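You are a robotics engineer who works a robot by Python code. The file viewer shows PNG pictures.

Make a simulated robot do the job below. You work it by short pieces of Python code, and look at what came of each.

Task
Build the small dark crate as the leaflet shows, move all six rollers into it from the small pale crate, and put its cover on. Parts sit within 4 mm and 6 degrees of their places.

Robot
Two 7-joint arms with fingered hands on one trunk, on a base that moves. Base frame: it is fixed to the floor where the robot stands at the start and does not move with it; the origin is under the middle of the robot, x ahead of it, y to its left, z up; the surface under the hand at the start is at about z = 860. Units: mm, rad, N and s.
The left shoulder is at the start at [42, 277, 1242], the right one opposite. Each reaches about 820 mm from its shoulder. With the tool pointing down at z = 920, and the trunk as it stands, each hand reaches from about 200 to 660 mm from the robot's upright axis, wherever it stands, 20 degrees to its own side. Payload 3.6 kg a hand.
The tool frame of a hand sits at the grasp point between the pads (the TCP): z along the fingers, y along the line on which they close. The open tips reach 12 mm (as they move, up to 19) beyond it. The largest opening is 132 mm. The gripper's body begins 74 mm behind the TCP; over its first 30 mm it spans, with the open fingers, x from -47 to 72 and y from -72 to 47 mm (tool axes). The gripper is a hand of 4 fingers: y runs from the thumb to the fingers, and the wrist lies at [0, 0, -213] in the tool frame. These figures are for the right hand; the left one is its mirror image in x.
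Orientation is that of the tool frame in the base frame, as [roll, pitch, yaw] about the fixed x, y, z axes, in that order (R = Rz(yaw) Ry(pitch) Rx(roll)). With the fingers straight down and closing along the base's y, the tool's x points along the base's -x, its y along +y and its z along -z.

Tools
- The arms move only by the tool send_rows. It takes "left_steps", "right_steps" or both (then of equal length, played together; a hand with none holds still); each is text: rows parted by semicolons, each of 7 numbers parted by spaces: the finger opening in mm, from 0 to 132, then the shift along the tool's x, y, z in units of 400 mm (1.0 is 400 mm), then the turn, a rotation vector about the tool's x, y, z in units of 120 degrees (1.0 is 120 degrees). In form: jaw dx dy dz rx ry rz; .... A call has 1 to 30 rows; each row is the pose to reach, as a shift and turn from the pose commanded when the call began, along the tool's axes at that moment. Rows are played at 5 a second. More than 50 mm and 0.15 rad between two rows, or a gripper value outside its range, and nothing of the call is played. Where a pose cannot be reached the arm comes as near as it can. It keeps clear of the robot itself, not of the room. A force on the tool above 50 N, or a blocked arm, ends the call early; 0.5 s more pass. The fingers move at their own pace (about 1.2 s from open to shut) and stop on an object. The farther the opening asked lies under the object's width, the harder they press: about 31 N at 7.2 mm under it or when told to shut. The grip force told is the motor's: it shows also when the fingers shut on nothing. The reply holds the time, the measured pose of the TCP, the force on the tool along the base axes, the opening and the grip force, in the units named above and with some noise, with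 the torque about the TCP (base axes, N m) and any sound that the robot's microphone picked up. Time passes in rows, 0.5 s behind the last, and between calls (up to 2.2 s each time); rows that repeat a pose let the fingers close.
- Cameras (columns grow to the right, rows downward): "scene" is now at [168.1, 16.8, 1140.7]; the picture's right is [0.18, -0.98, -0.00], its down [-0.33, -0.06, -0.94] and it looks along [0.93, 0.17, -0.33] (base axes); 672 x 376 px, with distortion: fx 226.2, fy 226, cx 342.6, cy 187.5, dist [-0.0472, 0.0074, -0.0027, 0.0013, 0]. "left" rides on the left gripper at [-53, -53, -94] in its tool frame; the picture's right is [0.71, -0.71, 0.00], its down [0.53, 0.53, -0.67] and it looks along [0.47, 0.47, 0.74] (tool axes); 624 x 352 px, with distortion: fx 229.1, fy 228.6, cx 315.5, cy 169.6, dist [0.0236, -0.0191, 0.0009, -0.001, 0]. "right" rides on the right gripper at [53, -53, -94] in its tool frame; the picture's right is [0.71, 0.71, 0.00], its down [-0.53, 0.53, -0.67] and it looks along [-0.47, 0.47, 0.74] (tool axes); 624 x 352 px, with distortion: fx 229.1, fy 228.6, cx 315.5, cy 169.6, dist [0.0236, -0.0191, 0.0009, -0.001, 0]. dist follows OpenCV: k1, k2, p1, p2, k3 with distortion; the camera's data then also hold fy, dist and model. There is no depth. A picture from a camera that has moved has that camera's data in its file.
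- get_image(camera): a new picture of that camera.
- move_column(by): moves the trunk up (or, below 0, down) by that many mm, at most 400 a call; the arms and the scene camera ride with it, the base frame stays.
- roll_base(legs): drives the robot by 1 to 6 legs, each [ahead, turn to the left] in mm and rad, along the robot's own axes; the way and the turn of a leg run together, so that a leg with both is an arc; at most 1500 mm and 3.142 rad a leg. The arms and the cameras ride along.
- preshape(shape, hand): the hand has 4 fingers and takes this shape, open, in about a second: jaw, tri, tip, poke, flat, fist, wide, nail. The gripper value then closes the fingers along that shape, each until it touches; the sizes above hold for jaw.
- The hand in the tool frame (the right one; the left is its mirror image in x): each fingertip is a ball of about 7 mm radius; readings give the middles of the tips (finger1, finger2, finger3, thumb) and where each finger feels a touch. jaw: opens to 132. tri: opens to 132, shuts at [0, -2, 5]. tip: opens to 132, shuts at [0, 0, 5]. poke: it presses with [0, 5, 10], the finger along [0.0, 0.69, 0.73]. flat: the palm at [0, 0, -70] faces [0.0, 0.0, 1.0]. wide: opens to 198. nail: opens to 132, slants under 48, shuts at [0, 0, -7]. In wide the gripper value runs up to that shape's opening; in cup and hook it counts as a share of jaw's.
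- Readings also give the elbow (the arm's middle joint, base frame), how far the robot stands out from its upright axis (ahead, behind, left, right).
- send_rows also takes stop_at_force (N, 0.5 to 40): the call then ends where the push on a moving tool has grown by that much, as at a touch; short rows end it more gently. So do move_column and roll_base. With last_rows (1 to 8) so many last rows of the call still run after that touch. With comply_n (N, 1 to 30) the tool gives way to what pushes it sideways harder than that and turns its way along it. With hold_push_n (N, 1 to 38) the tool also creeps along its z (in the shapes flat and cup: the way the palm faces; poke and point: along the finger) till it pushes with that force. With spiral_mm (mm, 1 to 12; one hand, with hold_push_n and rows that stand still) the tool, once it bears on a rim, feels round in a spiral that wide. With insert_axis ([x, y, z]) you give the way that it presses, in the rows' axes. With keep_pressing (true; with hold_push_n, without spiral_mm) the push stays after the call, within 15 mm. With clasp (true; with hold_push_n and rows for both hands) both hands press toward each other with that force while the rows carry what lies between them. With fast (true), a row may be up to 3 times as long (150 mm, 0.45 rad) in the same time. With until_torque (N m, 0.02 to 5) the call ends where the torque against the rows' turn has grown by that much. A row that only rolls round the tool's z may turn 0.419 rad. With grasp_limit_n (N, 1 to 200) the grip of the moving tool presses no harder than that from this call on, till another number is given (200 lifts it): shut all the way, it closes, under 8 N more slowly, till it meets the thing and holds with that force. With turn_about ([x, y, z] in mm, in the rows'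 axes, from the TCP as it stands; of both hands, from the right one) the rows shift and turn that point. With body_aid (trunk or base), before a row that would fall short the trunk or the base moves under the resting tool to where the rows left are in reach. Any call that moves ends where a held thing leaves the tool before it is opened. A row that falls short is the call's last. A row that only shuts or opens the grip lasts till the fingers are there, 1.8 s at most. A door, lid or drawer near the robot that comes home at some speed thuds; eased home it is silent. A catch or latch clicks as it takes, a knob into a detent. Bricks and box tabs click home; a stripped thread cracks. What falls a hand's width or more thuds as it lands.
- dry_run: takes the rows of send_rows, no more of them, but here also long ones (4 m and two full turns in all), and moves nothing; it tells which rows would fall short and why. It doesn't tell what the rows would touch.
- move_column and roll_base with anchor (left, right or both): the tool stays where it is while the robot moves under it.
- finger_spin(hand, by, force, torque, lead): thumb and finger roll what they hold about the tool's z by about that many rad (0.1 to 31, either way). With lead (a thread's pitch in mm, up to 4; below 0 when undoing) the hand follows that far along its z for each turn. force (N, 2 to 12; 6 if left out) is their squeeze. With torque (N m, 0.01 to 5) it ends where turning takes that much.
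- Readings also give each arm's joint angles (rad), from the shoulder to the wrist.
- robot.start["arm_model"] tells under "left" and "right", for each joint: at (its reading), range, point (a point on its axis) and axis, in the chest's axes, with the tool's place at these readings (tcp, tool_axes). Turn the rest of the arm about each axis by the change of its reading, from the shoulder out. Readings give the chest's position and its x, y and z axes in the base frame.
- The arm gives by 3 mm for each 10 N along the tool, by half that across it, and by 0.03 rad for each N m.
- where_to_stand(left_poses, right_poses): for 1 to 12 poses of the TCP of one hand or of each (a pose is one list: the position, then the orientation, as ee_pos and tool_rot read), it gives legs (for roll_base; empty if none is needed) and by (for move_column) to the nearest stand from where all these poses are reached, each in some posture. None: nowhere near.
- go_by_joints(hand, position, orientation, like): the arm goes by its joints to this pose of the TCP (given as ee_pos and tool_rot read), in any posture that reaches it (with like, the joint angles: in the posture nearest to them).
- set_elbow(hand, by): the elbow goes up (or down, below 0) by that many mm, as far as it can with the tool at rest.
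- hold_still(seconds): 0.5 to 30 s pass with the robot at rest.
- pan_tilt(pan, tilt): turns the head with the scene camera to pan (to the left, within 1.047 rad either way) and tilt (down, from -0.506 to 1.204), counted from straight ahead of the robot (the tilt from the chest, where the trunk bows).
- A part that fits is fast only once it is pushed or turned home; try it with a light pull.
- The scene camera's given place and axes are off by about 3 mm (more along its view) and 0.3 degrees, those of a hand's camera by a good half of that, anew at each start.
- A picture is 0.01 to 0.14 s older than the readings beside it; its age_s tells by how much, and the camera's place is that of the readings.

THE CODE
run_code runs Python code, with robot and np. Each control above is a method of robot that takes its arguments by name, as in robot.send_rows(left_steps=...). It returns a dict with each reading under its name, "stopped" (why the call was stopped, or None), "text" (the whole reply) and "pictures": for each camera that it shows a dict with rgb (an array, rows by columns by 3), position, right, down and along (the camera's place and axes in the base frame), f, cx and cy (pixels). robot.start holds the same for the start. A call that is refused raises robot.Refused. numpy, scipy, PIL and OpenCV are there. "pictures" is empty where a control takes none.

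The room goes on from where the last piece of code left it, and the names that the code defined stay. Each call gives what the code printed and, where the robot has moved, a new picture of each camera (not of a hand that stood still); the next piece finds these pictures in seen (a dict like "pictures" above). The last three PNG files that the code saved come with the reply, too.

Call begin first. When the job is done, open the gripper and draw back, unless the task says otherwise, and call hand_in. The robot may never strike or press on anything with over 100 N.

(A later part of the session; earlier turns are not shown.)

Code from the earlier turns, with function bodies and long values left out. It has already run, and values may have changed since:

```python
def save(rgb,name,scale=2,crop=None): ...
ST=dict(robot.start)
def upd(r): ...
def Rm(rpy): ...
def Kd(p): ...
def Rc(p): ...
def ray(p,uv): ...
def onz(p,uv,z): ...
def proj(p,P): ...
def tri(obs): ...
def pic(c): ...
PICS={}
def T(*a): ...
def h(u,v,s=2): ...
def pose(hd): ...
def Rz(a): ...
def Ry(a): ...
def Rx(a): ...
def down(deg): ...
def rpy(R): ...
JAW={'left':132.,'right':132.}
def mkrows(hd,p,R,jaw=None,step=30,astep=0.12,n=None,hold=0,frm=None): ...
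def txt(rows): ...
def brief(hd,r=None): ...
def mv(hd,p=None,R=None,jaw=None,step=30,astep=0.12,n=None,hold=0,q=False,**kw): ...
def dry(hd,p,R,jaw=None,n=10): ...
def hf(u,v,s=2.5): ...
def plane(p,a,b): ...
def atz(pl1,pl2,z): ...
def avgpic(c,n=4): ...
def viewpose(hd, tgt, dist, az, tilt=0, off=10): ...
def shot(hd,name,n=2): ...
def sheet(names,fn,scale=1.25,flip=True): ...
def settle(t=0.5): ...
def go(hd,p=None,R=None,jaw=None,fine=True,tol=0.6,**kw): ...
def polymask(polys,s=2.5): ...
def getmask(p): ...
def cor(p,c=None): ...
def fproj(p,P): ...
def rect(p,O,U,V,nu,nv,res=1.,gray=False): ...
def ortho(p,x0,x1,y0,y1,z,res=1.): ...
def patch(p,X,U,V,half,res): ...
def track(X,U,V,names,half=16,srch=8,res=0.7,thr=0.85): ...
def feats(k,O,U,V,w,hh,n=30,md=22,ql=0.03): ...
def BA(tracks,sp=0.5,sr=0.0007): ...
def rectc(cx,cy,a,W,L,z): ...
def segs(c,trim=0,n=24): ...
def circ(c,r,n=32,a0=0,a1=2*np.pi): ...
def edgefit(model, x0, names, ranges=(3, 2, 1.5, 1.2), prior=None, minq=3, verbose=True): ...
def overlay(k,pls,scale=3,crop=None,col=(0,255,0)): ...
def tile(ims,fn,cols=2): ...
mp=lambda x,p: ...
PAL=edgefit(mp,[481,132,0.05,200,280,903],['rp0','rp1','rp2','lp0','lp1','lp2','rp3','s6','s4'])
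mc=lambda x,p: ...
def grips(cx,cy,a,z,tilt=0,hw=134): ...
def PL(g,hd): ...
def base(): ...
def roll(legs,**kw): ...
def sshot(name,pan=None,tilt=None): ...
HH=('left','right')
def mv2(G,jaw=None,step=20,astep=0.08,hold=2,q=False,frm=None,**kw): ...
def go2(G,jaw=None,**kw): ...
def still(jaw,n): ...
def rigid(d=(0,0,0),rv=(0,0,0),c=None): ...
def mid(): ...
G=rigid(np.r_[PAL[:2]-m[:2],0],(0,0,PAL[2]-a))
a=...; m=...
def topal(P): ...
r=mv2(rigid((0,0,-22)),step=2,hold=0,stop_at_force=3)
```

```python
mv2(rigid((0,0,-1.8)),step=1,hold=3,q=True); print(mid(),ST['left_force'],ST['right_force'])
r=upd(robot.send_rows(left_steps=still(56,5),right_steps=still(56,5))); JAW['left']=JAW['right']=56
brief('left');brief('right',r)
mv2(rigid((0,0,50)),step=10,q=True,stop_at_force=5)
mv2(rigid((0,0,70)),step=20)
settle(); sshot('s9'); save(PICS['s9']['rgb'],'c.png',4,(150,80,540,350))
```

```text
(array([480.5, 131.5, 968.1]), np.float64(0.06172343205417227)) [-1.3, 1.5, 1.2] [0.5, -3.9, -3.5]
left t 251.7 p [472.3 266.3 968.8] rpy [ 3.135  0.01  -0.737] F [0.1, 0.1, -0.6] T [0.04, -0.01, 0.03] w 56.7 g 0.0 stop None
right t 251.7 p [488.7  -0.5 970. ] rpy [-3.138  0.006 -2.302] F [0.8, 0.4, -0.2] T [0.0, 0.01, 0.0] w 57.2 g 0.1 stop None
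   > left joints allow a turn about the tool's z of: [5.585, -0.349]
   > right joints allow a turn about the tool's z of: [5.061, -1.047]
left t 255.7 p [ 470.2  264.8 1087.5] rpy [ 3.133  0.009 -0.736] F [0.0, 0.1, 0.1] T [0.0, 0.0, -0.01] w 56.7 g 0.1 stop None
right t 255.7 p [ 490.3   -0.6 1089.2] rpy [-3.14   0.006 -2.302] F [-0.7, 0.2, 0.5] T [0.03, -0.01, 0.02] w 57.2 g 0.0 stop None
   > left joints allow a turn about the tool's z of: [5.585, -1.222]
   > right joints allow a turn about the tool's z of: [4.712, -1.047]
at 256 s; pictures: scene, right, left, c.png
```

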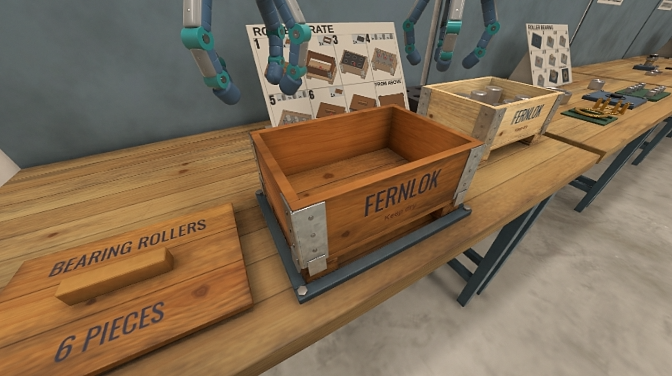

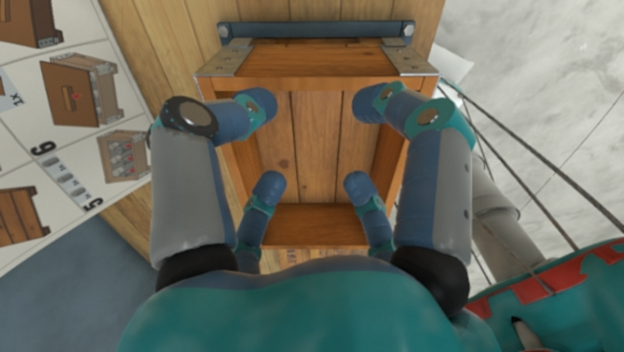

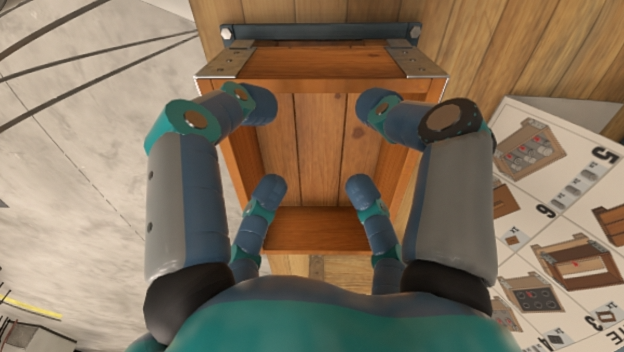

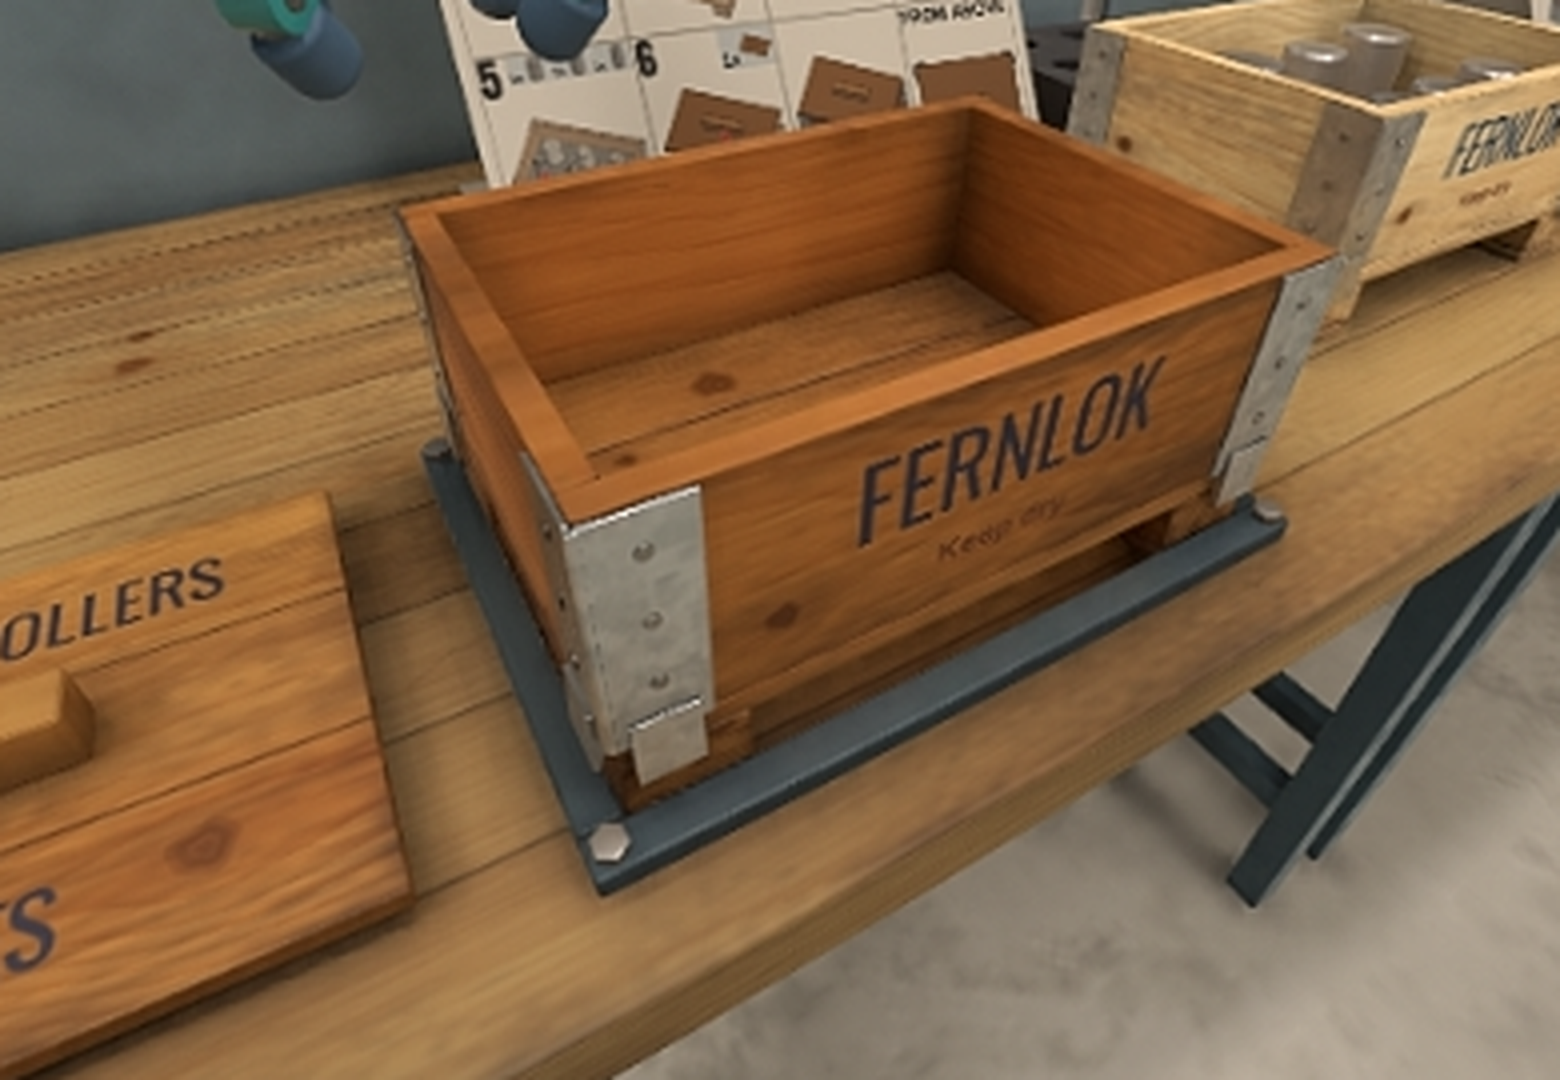

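```python
for hd in HH: upd(robot.preshape(shape='wide',hand=hd)); JAW[hd]=198
C2=[PAL[0],PAL[1],985]
go('left',[470,420,1170],None,fine=False)
p,R=viewpose('right',C2,310,90,10); go('right',p,R,fine=False); settle(1); shot('right','rc1')
go('right',[480,-100,1170],down(45),fine=False)
p,R=viewpose('left',C2,310,-90,10); go('left',p,R,fine=False); settle(1); shot('left','lc1')
go('left',[470,420,1170],down(100),fine=False)
COL2=edgefit(mc,[PAL[0],PAL[1],PAL[2],199.3,279.3,992.7,11.5],['rc1','lc1','s9'])
p=cor(PICS['r5'])
for z in (895,900,905):
    print(z,onz(p,[hf(632,722),hf(948,722),hf(890,406),hf(680,404)],z)[:,:2].ravel())
print(onz(p,[hf(650,748),hf(926,750)],860))
def fholes(x): 
    return [(np.array([x[0],x[1],x[5]])+Rz(x[2])@[sx*x[6],sy*x[7],0],x[8+k]) for sx,sy,k in [(1,1,0),(1,0,1),(1,-1,2),(-1,1,2),(-1,0,1),(-1,-1,0)]]
mf=lambda x,p: segs(rectc(*x[:6]),10)+[circ(c,r) for c,r in fholes(x)]
print(onz(p,[hf(717,650),hf(858,650),hf(725,532),hf(846,533),hf(731,444),hf(837,444)],900))
tile([overlay(k,mc(COL2,0),3,'auto') for k in ['rc1','lc1']],'a.png')
```

```text
[479.925 131.826   0.058 199.827 279.278 993.059  11.619] [('rc1', 150, 0.36), ('lc1', 160, 0.27), ('s9', 188, 0.16)]
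895 [ 743.559 -285.473  742.82  -458.806  993.839 -463.841  996.927 -287.089]
900 [ 742.073 -286.579  741.345 -457.316  988.604 -462.276  991.646 -288.171]
905 [ 740.586 -287.686  739.869 -455.827  983.37  -460.711  986.366 -289.253]
[[ 739.433 -290.547  860.   ]
 [ 737.645 -452.959  860.   ]]
[[ 781.654 -330.314  900.   ]
 [ 781.318 -413.146  900.   ]
 [ 864.409 -331.264  900.   ]
 [ 863.272 -413.978  900.   ]
 [ 946.316 -332.242  900.   ]
 [ 946.007 -414.834  900.   ]]
at 270 s; pictures: scene, right, left, a.png
```

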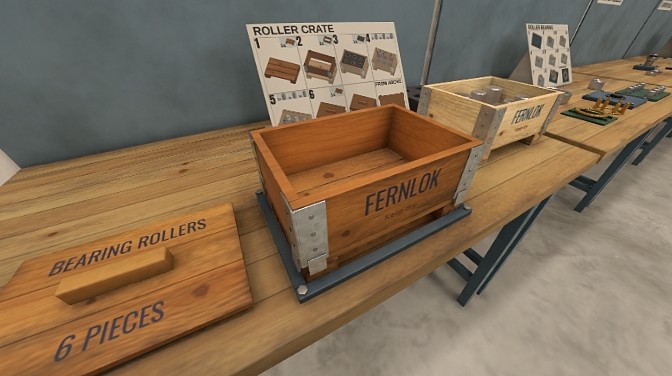

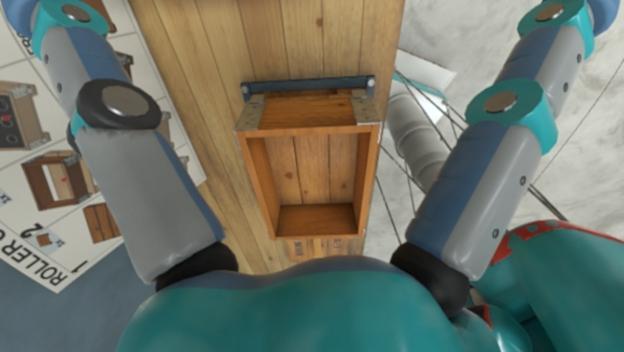

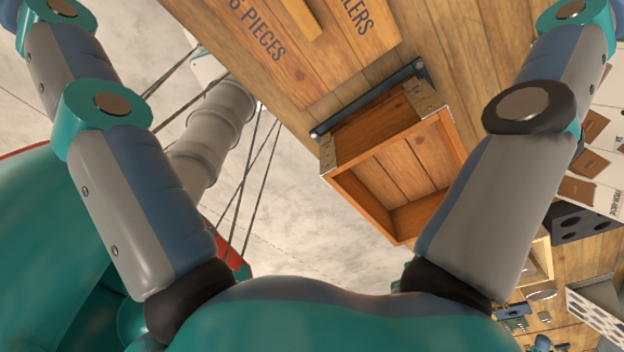

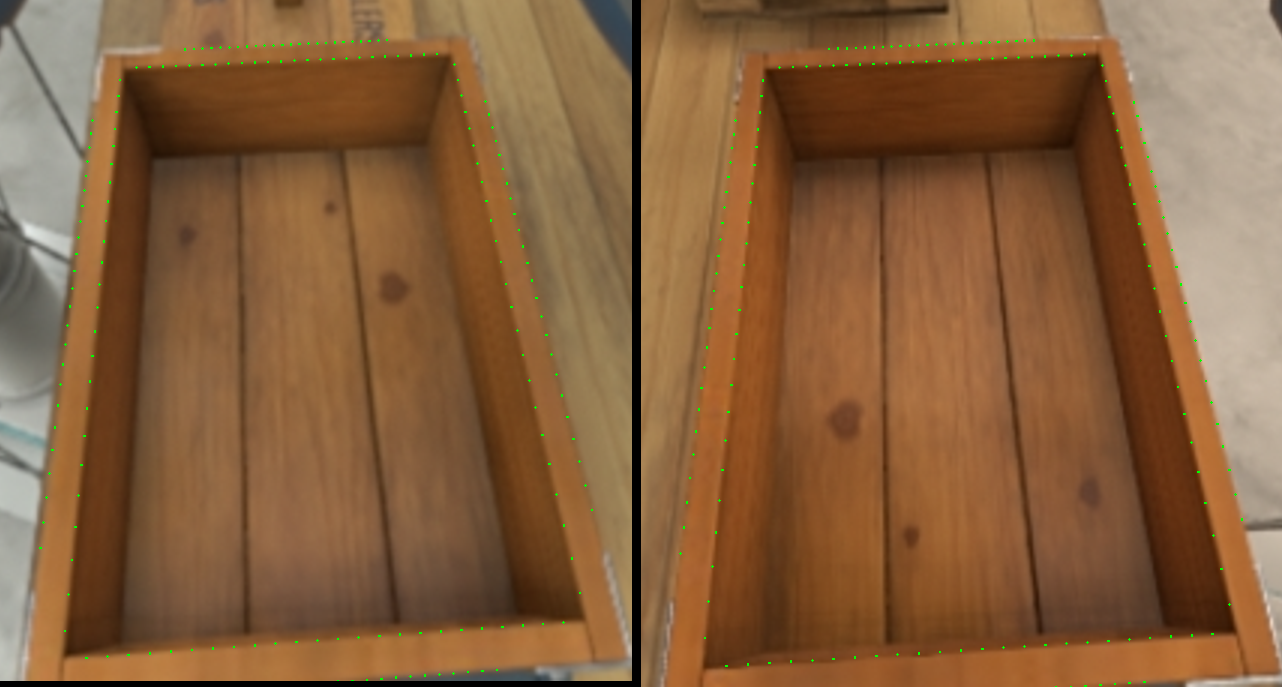

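```python
def rel(x,y,z):
    b=base(); return np.r_[b[:2],0]+Rz(b[2])@[x,y,z]
def reld(deg): return Rz(base()[2])@down(deg)
go('left',rel(380,300,1180),reld(100),fine=False); go('right',rel(420,-280,1180),reld(0),fine=False)
upd(robot.pan_tilt(pan=0,tilt=0.6))
b=base()
roll([[0,-np.pi/2-b[2]],[520,0]])
b=base(); roll([[0,0.42-b[2]]])
```

```text
base [105.6, -165.2, -1.561] chest [101.9, -169.1, 1248.0] None
base [131.1, -238.7, 0.383] chest [131.0, -239.9, 1247.1] None
at 287 s; pictures: scene, right, left
```

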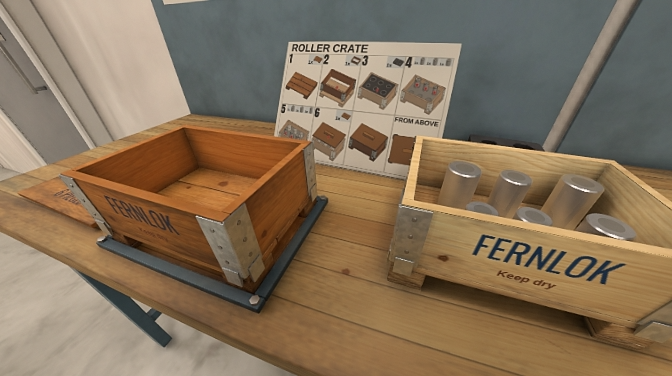

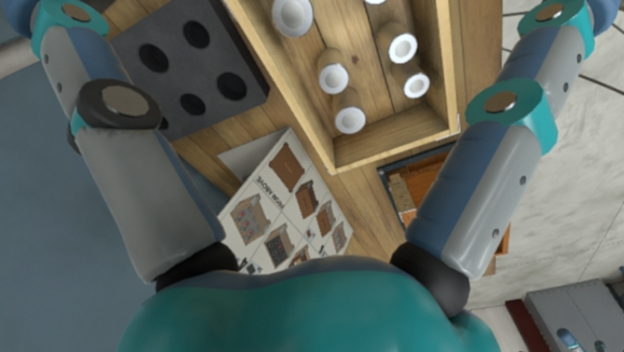

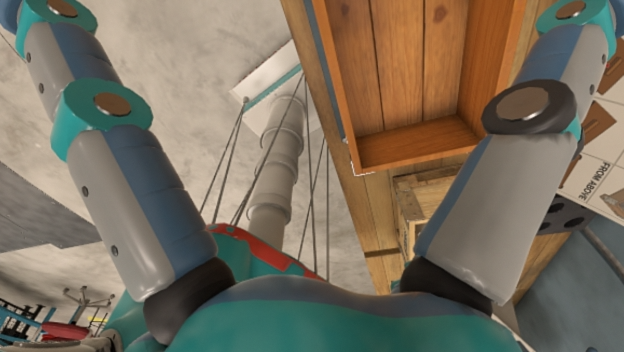

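```python
FC=[864,-372.5,900]
names=[]
for i,(az,t,d) in enumerate([(0,10,300),(60,15,330),(0,0,260)]):
    p,R=viewpose('right',FC,d,az,t); p[2]=max(p[2],1070); ok=go('right',p,R,fine=False); settle(1); print(p,ok,ST['right_elbow']); shot('right','rf%d'%i); names.append('rf%d'%i)
FO=edgefit(mf,[864,-372.5,np.pi/2-0.012,170,250,900,41.5,83,24,21,18],names+['r5'],ranges=(4,3,2,1.5,1.2),minq=2)
tile([overlay(k,mf(FO,0),3,'auto') for k in names+['r5']],'a.png')
dry('right',[823,-372,885],down(-45),103)
```

```text
[ 809.11  -372.5   1072.568] True [581.2, -492.2, 1285.8]
right t 293.1 p [ 826.2 -396.6 1093.1] rpy [-2.97  -0.152  2.984] F [0.1, 0.9, 0.3] T [0.04, 0.02, 0.0] w 195.8 g 0.0 stop None
   > right hand out of reach, approached as far as the arm can: row 6 (row 6: the arm is stretched; short by 4.0 mm and 0.052 rad)
   > right joints allow a turn about the tool's z of: [4.189, -1.92]
[ 839.794 -414.426 1105.384] False [575.2, -419.6, 1286.3]
[ 801.174 -372.5   1070.   ] True [571.0, -553.2, 1296.4]
[ 862.712 -370.847    1.56   171.713  249.987  902.805   40.694   81.395   23.464   20.625   17.461] [('rf0', 287, 0.21), ('rf1', 279, 0.2), ('rf2', 261, 0.48), ('r5', 282, 0.6)]
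every row is in reach
right fingertips at the last pose, as now bent (base frame): [[749.0, -298.0, 902.0], [896.0, -298.0, 903.0], [896.0, -445.0, 903.0], [748.0, -446.0, 904.0]]
at 297 s; pictures: scene, right, a.png
```

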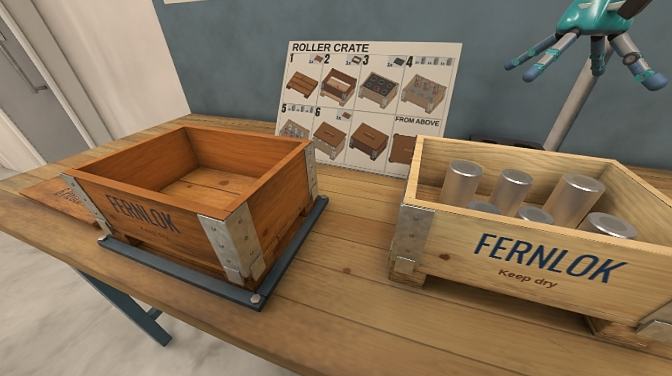

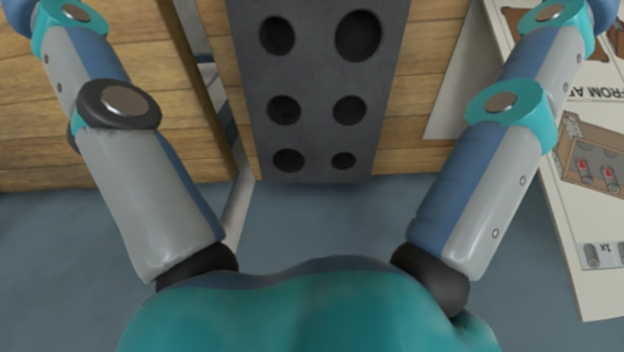

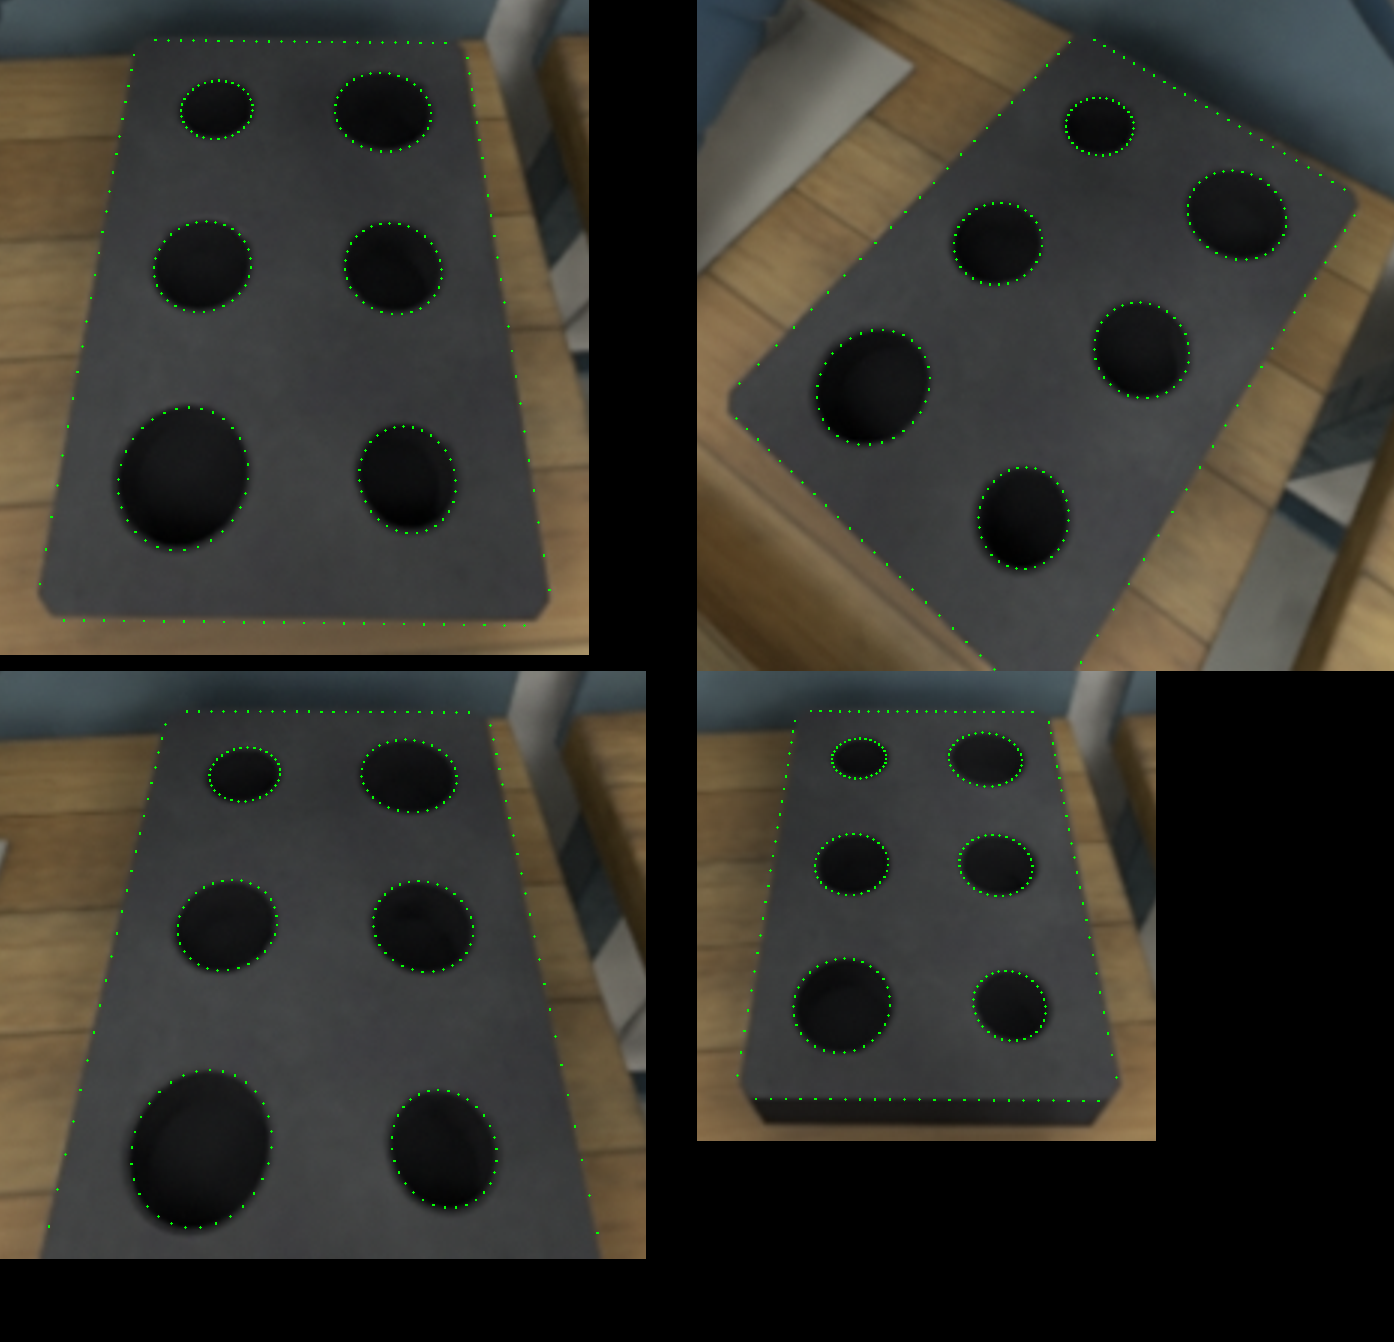

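```python
upd(robot.preshape(shape='jaw',hand='right')); JAW['right']=132
af=FO[2]-np.pi/2
gp=np.array([FO[0],FO[1],0])+Rz(af)@[-40.8,0,0]; Rg=Rz(af)@down(-45)
go('right',gp+[0,0,1050],Rg,jaw=102,fine=False)
go('right',gp+[0,0,925],Rg,step=15,tol=1.0); brief('right'); print(ST['right_elbow'],ST['right_fingertips'])
shot('right','rf3'); save(PICS['rf3']['rgb'][::-1,::-1].copy(),'a.png',2.5)
```

```text
right t 305.3 p [ 821.1 -372.2  924.4] rpy [ 3.135 -0.003  2.348] F [0.6, -0.2, -0.7] T [0.03, 0.03, 0.0] w 99.8 g 0.1 stop None
[579.6, -513.9, 1215.5] [[58.0, 0.7, 5.4], [0.2, 58.3, 5.6], [-57.2, -0.1, 5.7], [0.0, -57.9, 4.0]]
at 305 s; pictures: scene, right, a.png
```

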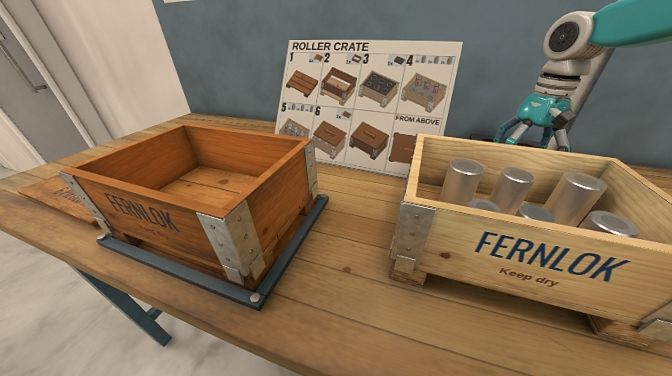

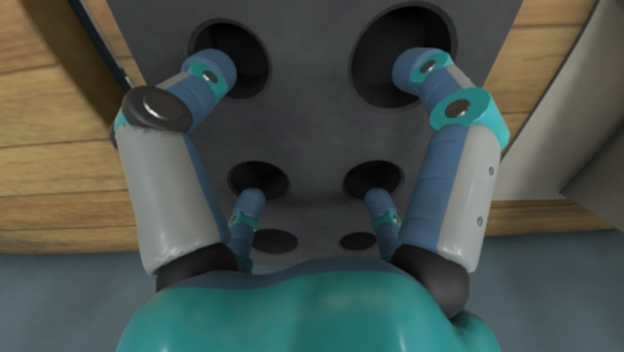

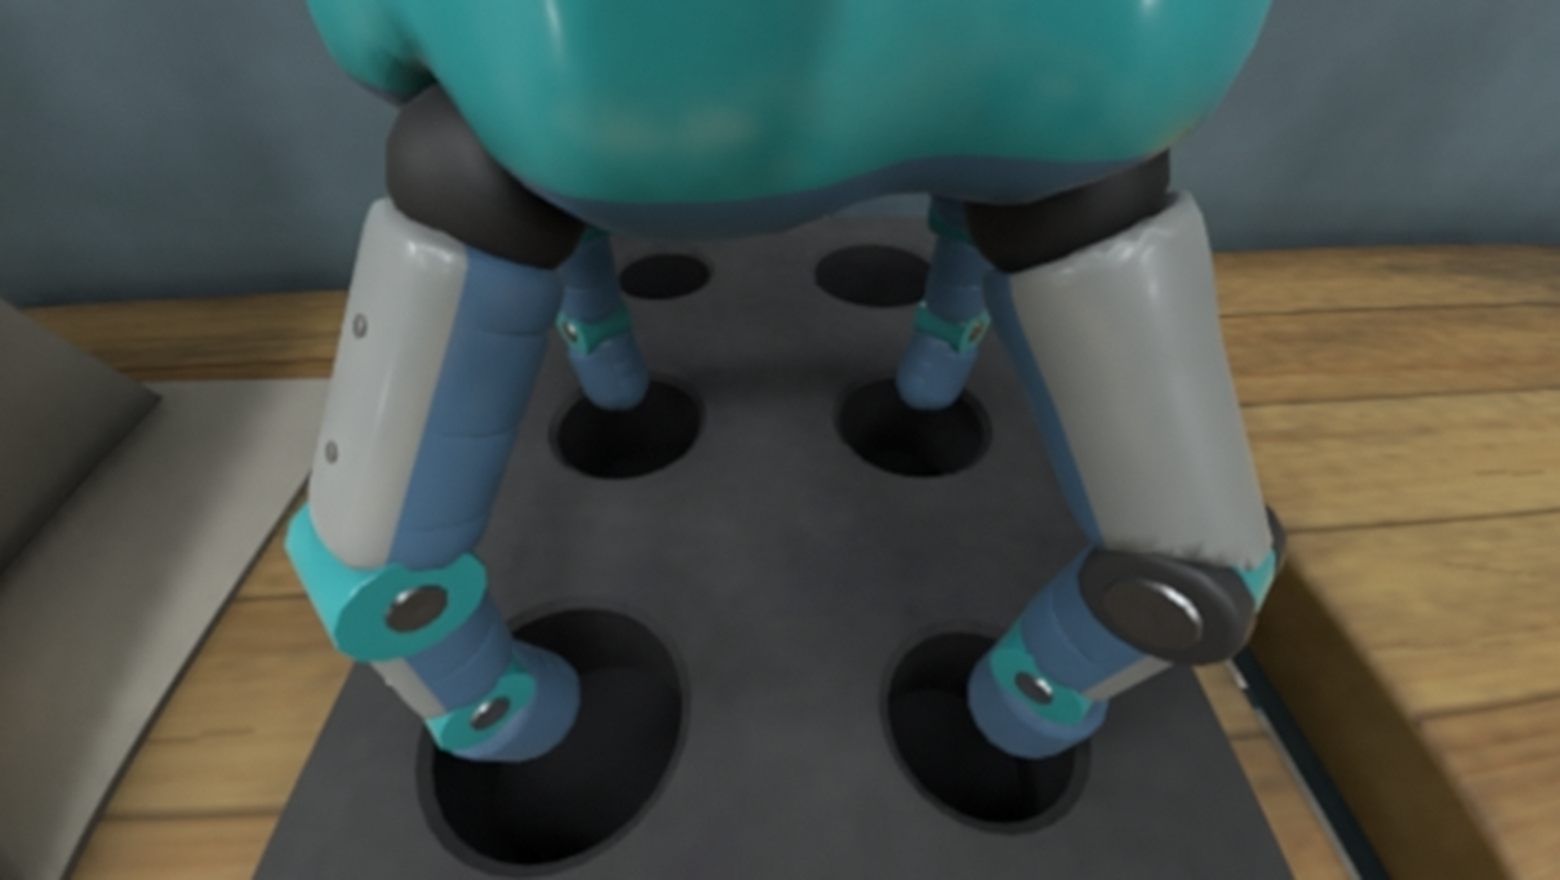

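```python
r=mv('right',gp+[0,0,889],Rg,step=5,stop_at_force=3,hold=2)
if not r['stopped']:
    r=upd(robot.send_rows(right_steps=still(88,3)))
    r=upd(robot.send_rows(right_steps=still(50,6),grasp_limit_n=16)); JAW['right']=50; brief('right',r); print(ST['right_fingertips'])
    mv('right',pose('right')[0]+[0,0,15],step=4,hold=3); settle(1); print(ST['right_force'],ST['right_wrist_torque'])
```

```text
right t 307.4 p [ 823.  -370.8  890.1] rpy [-3.141 -0.001  2.344] F [-0.1, 0.6, 0.8] T [-0.01, 0.02, 0.0] w 99.8 g 0.1 stop None
   > right joints allow a turn about the tool's z of: [3.142, -2.793]
right t 310.8 p [ 822.9 -370.7  890. ] rpy [-3.141 -0.001  2.344] F [-0.1, -1.2, -0.2] T [-0.02, 0.05, -0.01] w 69.2 g 15.9 stop None
   > right_touch: [[34.9, 0.2, 4.9], [-0.1, 38.6, 4.8], [-35.7, 0.3, 4.7], [-0.2, -38.3, 4.6]]
   > right joints allow a turn about the tool's z of: [3.142, -2.793]
[[39.1, -0.3, 5.3], [0.6, 43.6, 5.1], [-40.6, -0.1, 4.9], [-0.2, -42.6, 5.2]]
right t 312.7 p [ 822.2 -370.2  904.7] rpy [-3.141 -0.003  2.344] F [0.6, 0.1, -1.2] T [-0.02, 0.03, 0.02] w 69.2 g 15.3 stop None
   > right_touch: [[35.2, 0.4, 4.7], [0.2, 38.2, 4.7], [-36.4, 0.3, 5.5], [0.1, -38.0, 5.4]]
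   > right joints allow a turn about the tool's z of: [3.142, -2.793]
[0.0, 0.0, -1.2] [0.01, 0.08, 0.04]
at 314 s; pictures: scene, right
```

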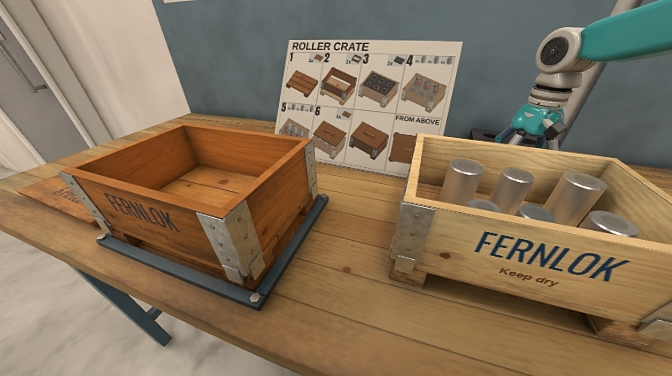

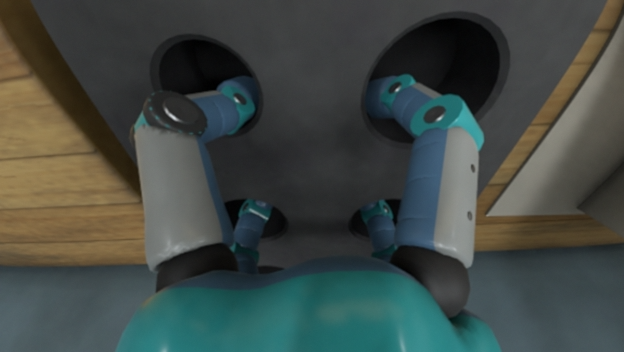

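```python
mv('right',[808,-372,960],step=10,q=True,stop_at_force=5)
mv('right',[800,-375,1085],step=15)
mv('right',rel(440,-270,1095),Rz(0.5)@pose('right')[1],step=20,astep=0.06)
roll([[-100,0]])
b=base(); roll([[0,np.pi/2-b[2]]]); brief('right')
```

```text
right t 319.5 p [ 799.8 -373.4 1087.4] rpy [-3.141 -0.001  2.344] F [-0.3, 0.8, -1.8] T [0.0, 0.04, -0.01] w 69.1 g 16.0 stop None
   > right_touch: [[35.3, -0.1, 5.6], [0.4, 38.4, 5.1], [-36.0, 0.1, 5.3], [0.4, -37.7, 4.3]]
   > right joints allow a turn about the tool's z of: [2.967, -2.967]
right t 321.8 p [ 644.  -322.4 1094.2] rpy [-3.141 -0.003  2.845] F [-0.1, -0.2, -0.7] T [0.0, 0.03, -0.01] w 69.3 g 15.9 stop None
   > right_touch: [[35.0, 0.3, 5.0], [-0.2, 38.9, 5.2], [-36.1, -0.3, 5.2], [-1.1, -38.1, 4.6]]
   > right joints allow a turn about the tool's z of: [2.967, -2.967]
base [33.2, -274.9, 0.379] chest [36.3, -276.2, 1256.3] None
base [86.5, -274.5, 1.534] chest [86.5, -270.4, 1256.3] None
right t 327.5 p [ 369.9  161.  1092.5] rpy [-3.139 -0.007 -2.29 ] F [-0.8, -0.3, -0.7] T [-0.06, -0.04, 0.0] w 69.3 g 16.2 stop None
at 328 s; pictures: scene, right, left
```

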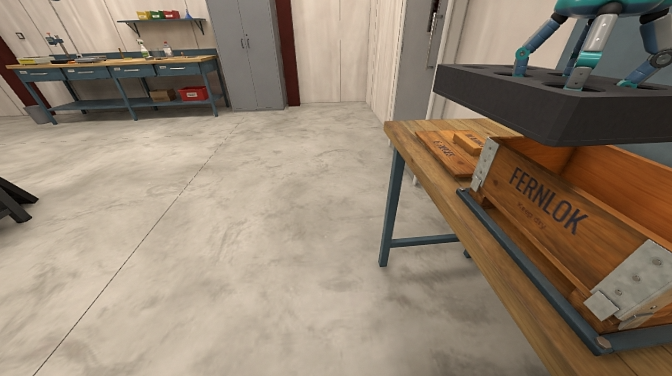

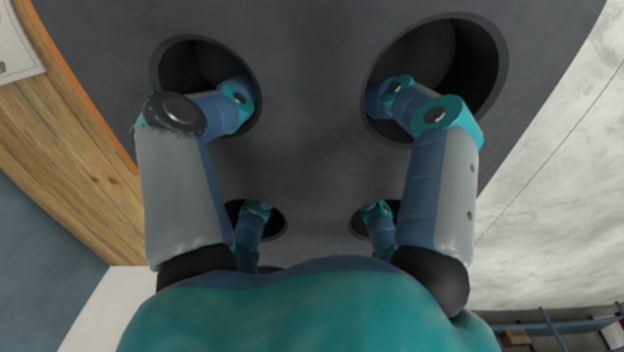

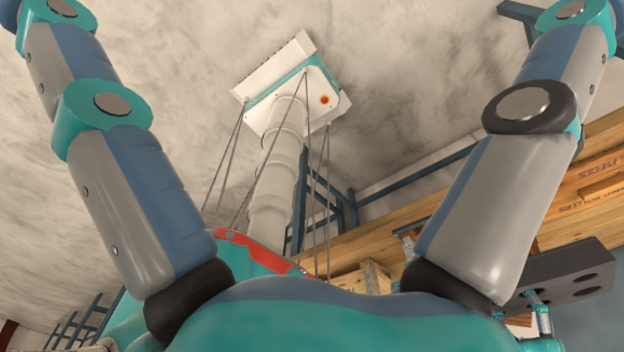

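```python
roll([[0,0.12],[380,0]])
b=base(); roll([[0,-b[2]]]); brief('right'); brief('left')
```

```text
base [51.7, 107.2, 1.649] chest [52.2, 106.1, 1257.3] None
base [44.7, 170.9, 0.083] chest [48.5, 174.7, 1256.5] None
right t 336.1 p [ 514.3  -55.4 1093.4] rpy [-3.14  -0.003  2.551] F [0.5, 0.4, -0.7] T [0.01, 0.05, 0.01] w 69.3 g 15.9 stop None
left t 336.1 p [ 395.9  506.7 1174.8] rpy [ 3.138 -0.002 -1.313] F [-0.6, -0.4, 0.7] T [-0.02, -0.01, 0.01] w 195.7 g 0.1 stop None
at 336 s; pictures: scene, right, left
```

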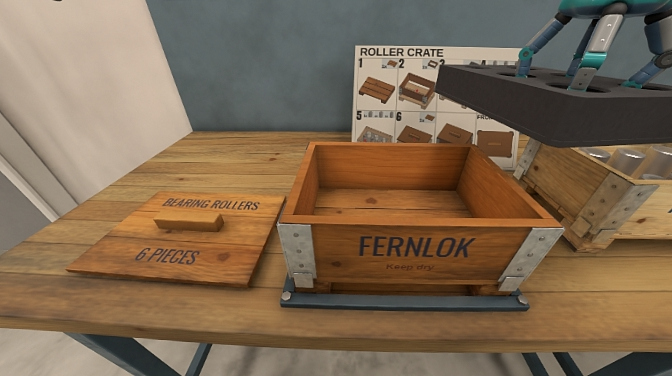

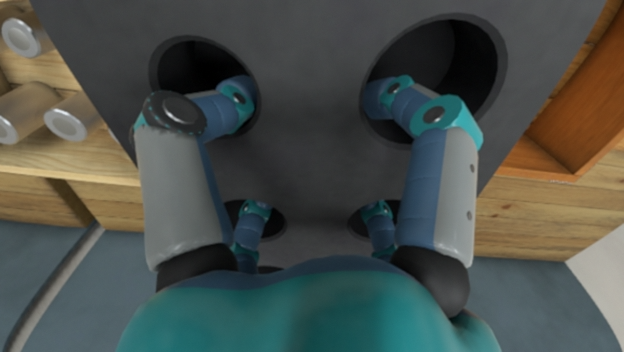

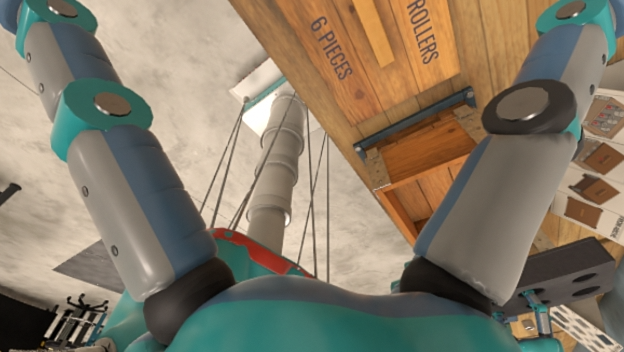

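```python
ac=COL2[2]; cc=np.array([COL2[0],COL2[1],0])
tp=cc+Rz(ac)@[0,-40.8,0]; Rt=Rz(ac)@down(45)
go('right',tp+[0,0,1080],Rt,step=20,astep=0.08,fine=False)
go('right',tp+[0,0,1032],Rt,step=10,tol=1.0); brief('right')
p,R=viewpose('left',[COL2[0],COL2[1]+50,1000],270,-90,5); print(p)
go('left',p,R,fine=False); settle(1); brief('left'); brief('right')
shot('left','lf0'); shot('right','rf4'); sshot('s10',-0.2,0.55)
save(PICS['lf0']['rgb'][::-1,::-1].copy(),'a.png',2.5); save(PICS['s10']['rgb'],'b.png',4,(150,60,540,330))
```

```text
right t 347.4 p [ 481.2   90.7 1031.4] rpy [ 3.134  0.001 -2.297] F [1.0, 0.6, -0.6] T [-0.04, -0.02, 0.01] w 69.5 g 15.8 stop None
[ 479.925  237.928 1140.397]
left t 351.3 p [ 476.1  239.  1140.3] rpy [-3.079  0.063 -0.786] F [-1.8, -0.1, -0.1] T [-0.01, -0.01, 0.02] w 195.7 g 0.1 stop None
right t 351.3 p [ 481.3   90.6 1031.5] rpy [ 3.134  0.001 -2.297] F [-0.3, -0.6, -0.5] T [-0.04, 0.03, -0.02] w 69.5 g 16.1 stop None
at 353 s; pictures: scene, right, left, a.png, b.png
```

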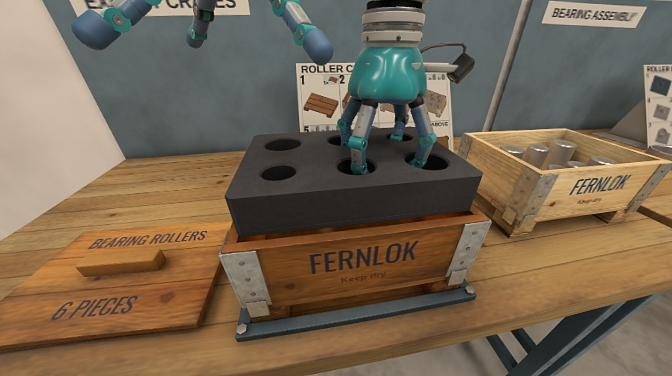

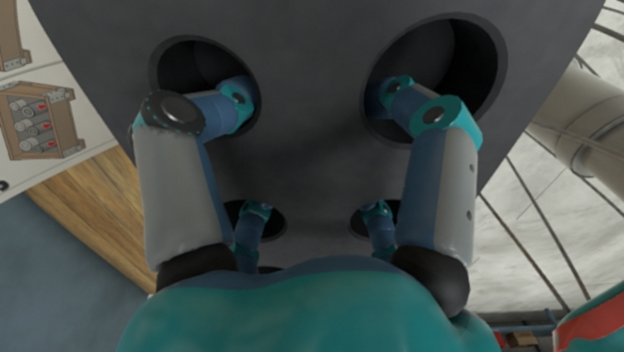

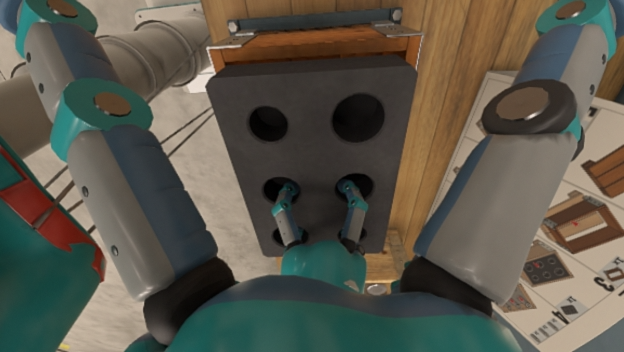

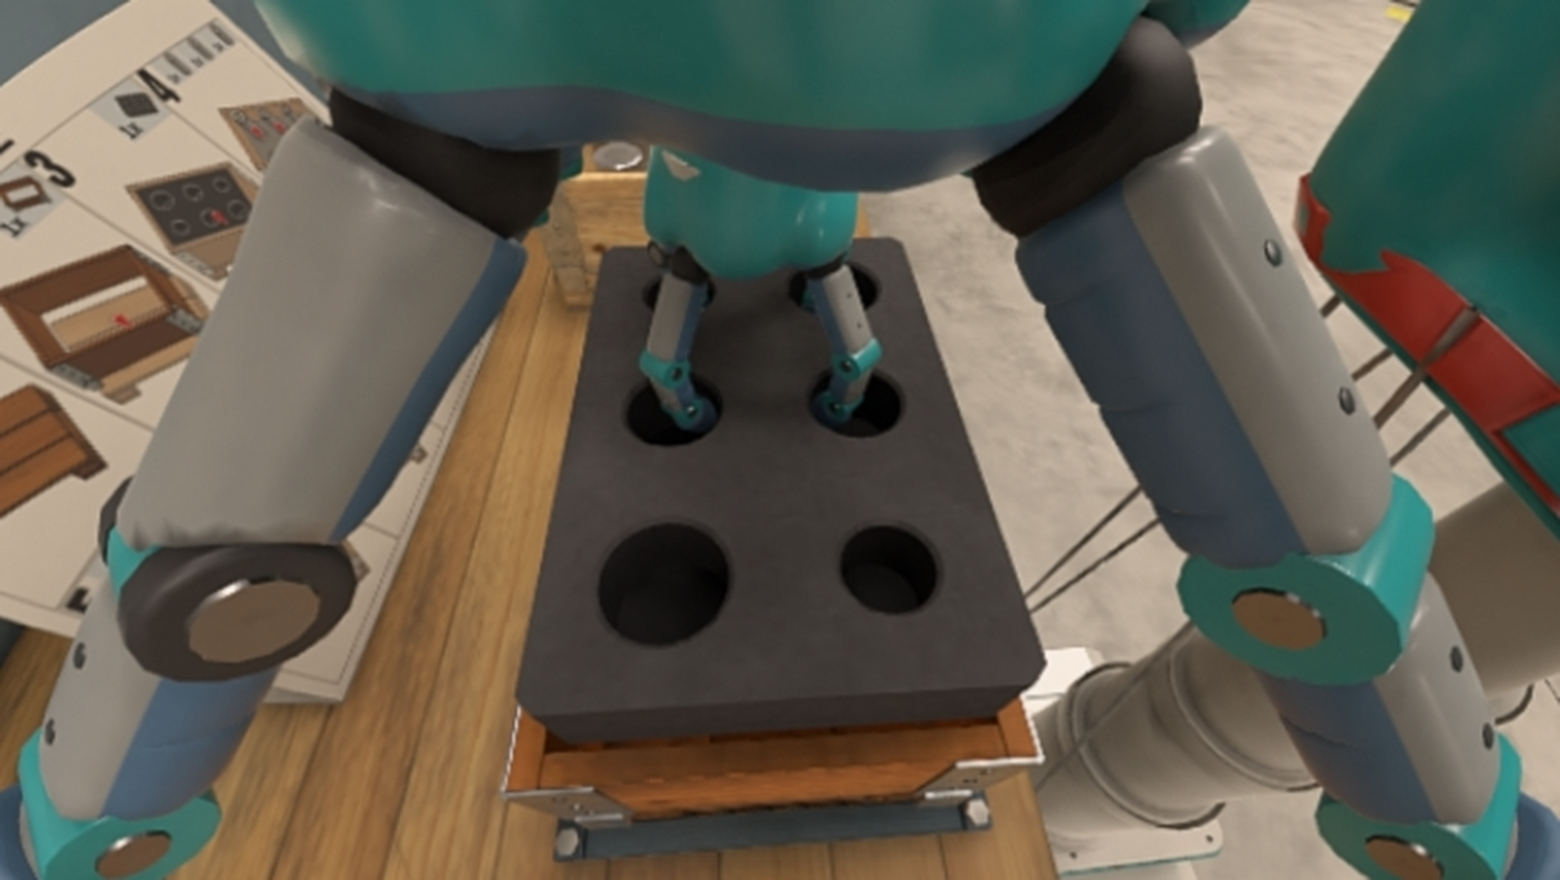

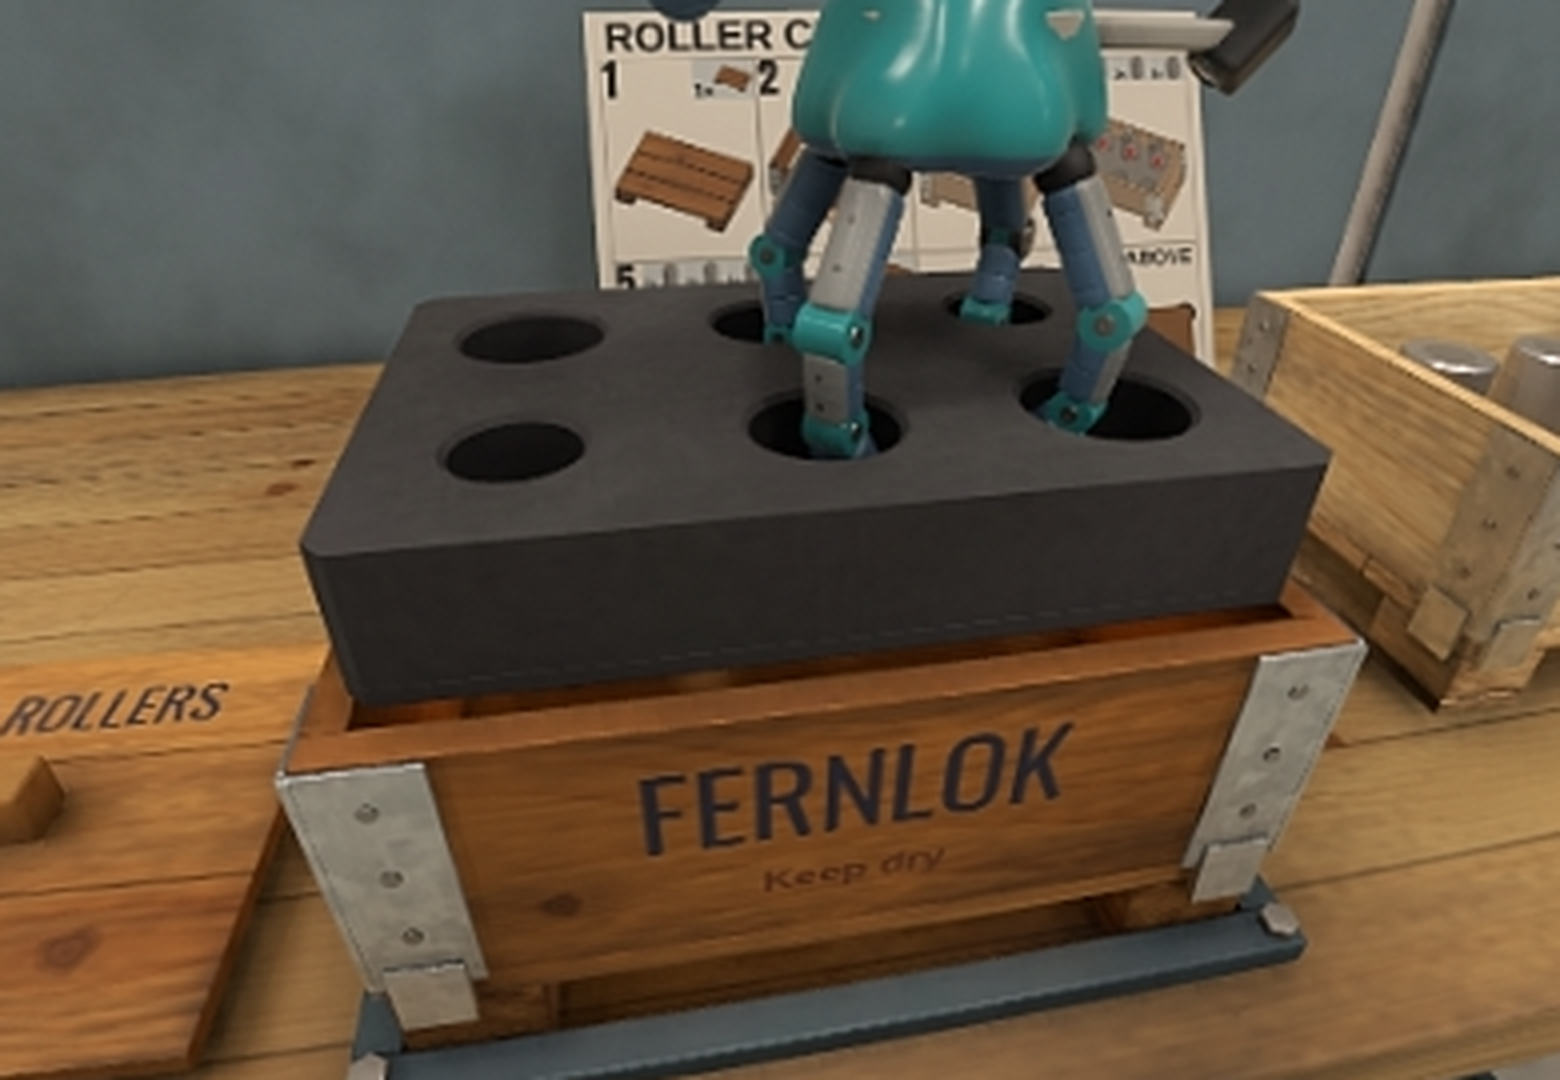

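```python
def xf(pls,x,c):
    Q=Rx(x[0])@Ry(x[1]); return [(a-c)@Q.T+c for a in pls]
def mf6(x,p):
    pl=segs(rectc(*x[:6]),12)+[circ(c,r) for c,r in [fholes(np.r_[x[:6],FO[6:]])[i] for i in (0,3)]]
    return xf(pl,x[6:8],np.array([x[0],x[1],x[5]]))
F2=edgefit(mf6,[cc[0]-1,cc[1],ac,171.7,251,1044,0,0],['lf0','s10'],ranges=(5,3,2,1.5,1.2),minq=2,prior=[20,20,.1,2,2,10,.05,.05])
def mcv(x,p):
    pl=mc(x,p)
    if p['cam']=='scene': return [pl[0],pl[4],pl[3][14:]]
    return [pl[3],pl[7],pl[4][:4],pl[6][-4:]]
for ks in (['lf0'],['s10'],['lf0','s10']):
    c=edgefit(mcv,COL2,ks,prior=[20,20,.1 if len(ks)>1 else .001,.01,.01,.01 if len(ks)==1 else 2,.01])
print(COL2)
tile([overlay(k,mf6(F2,0)+mcv(COL2,PICS[k]),3,'auto') for k in ['lf0','s10']],'a.png')
```

```text
[ 476.839  134.143    0.059  173.316  250.627 1044.669   -0.01    -0.   ] [('lf0', 150, 0.35), ('s10', 150, 0.42)]
[481.583 133.686   0.06  199.827 279.278 993.059  11.615] [('lf0', 48, 0.31)]
[479.875 132.29    0.057 199.827 279.278 993.059  11.621] [('s10', 51, 0.11)]
[482.066 133.378   0.059 199.827 279.278 990.979  11.618] [('lf0', 49, 0.31), ('s10', 51, 0.2)]
[479.925 131.826   0.058 199.827 279.278 993.059  11.619]
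at 353 s; pictures: a.png
```

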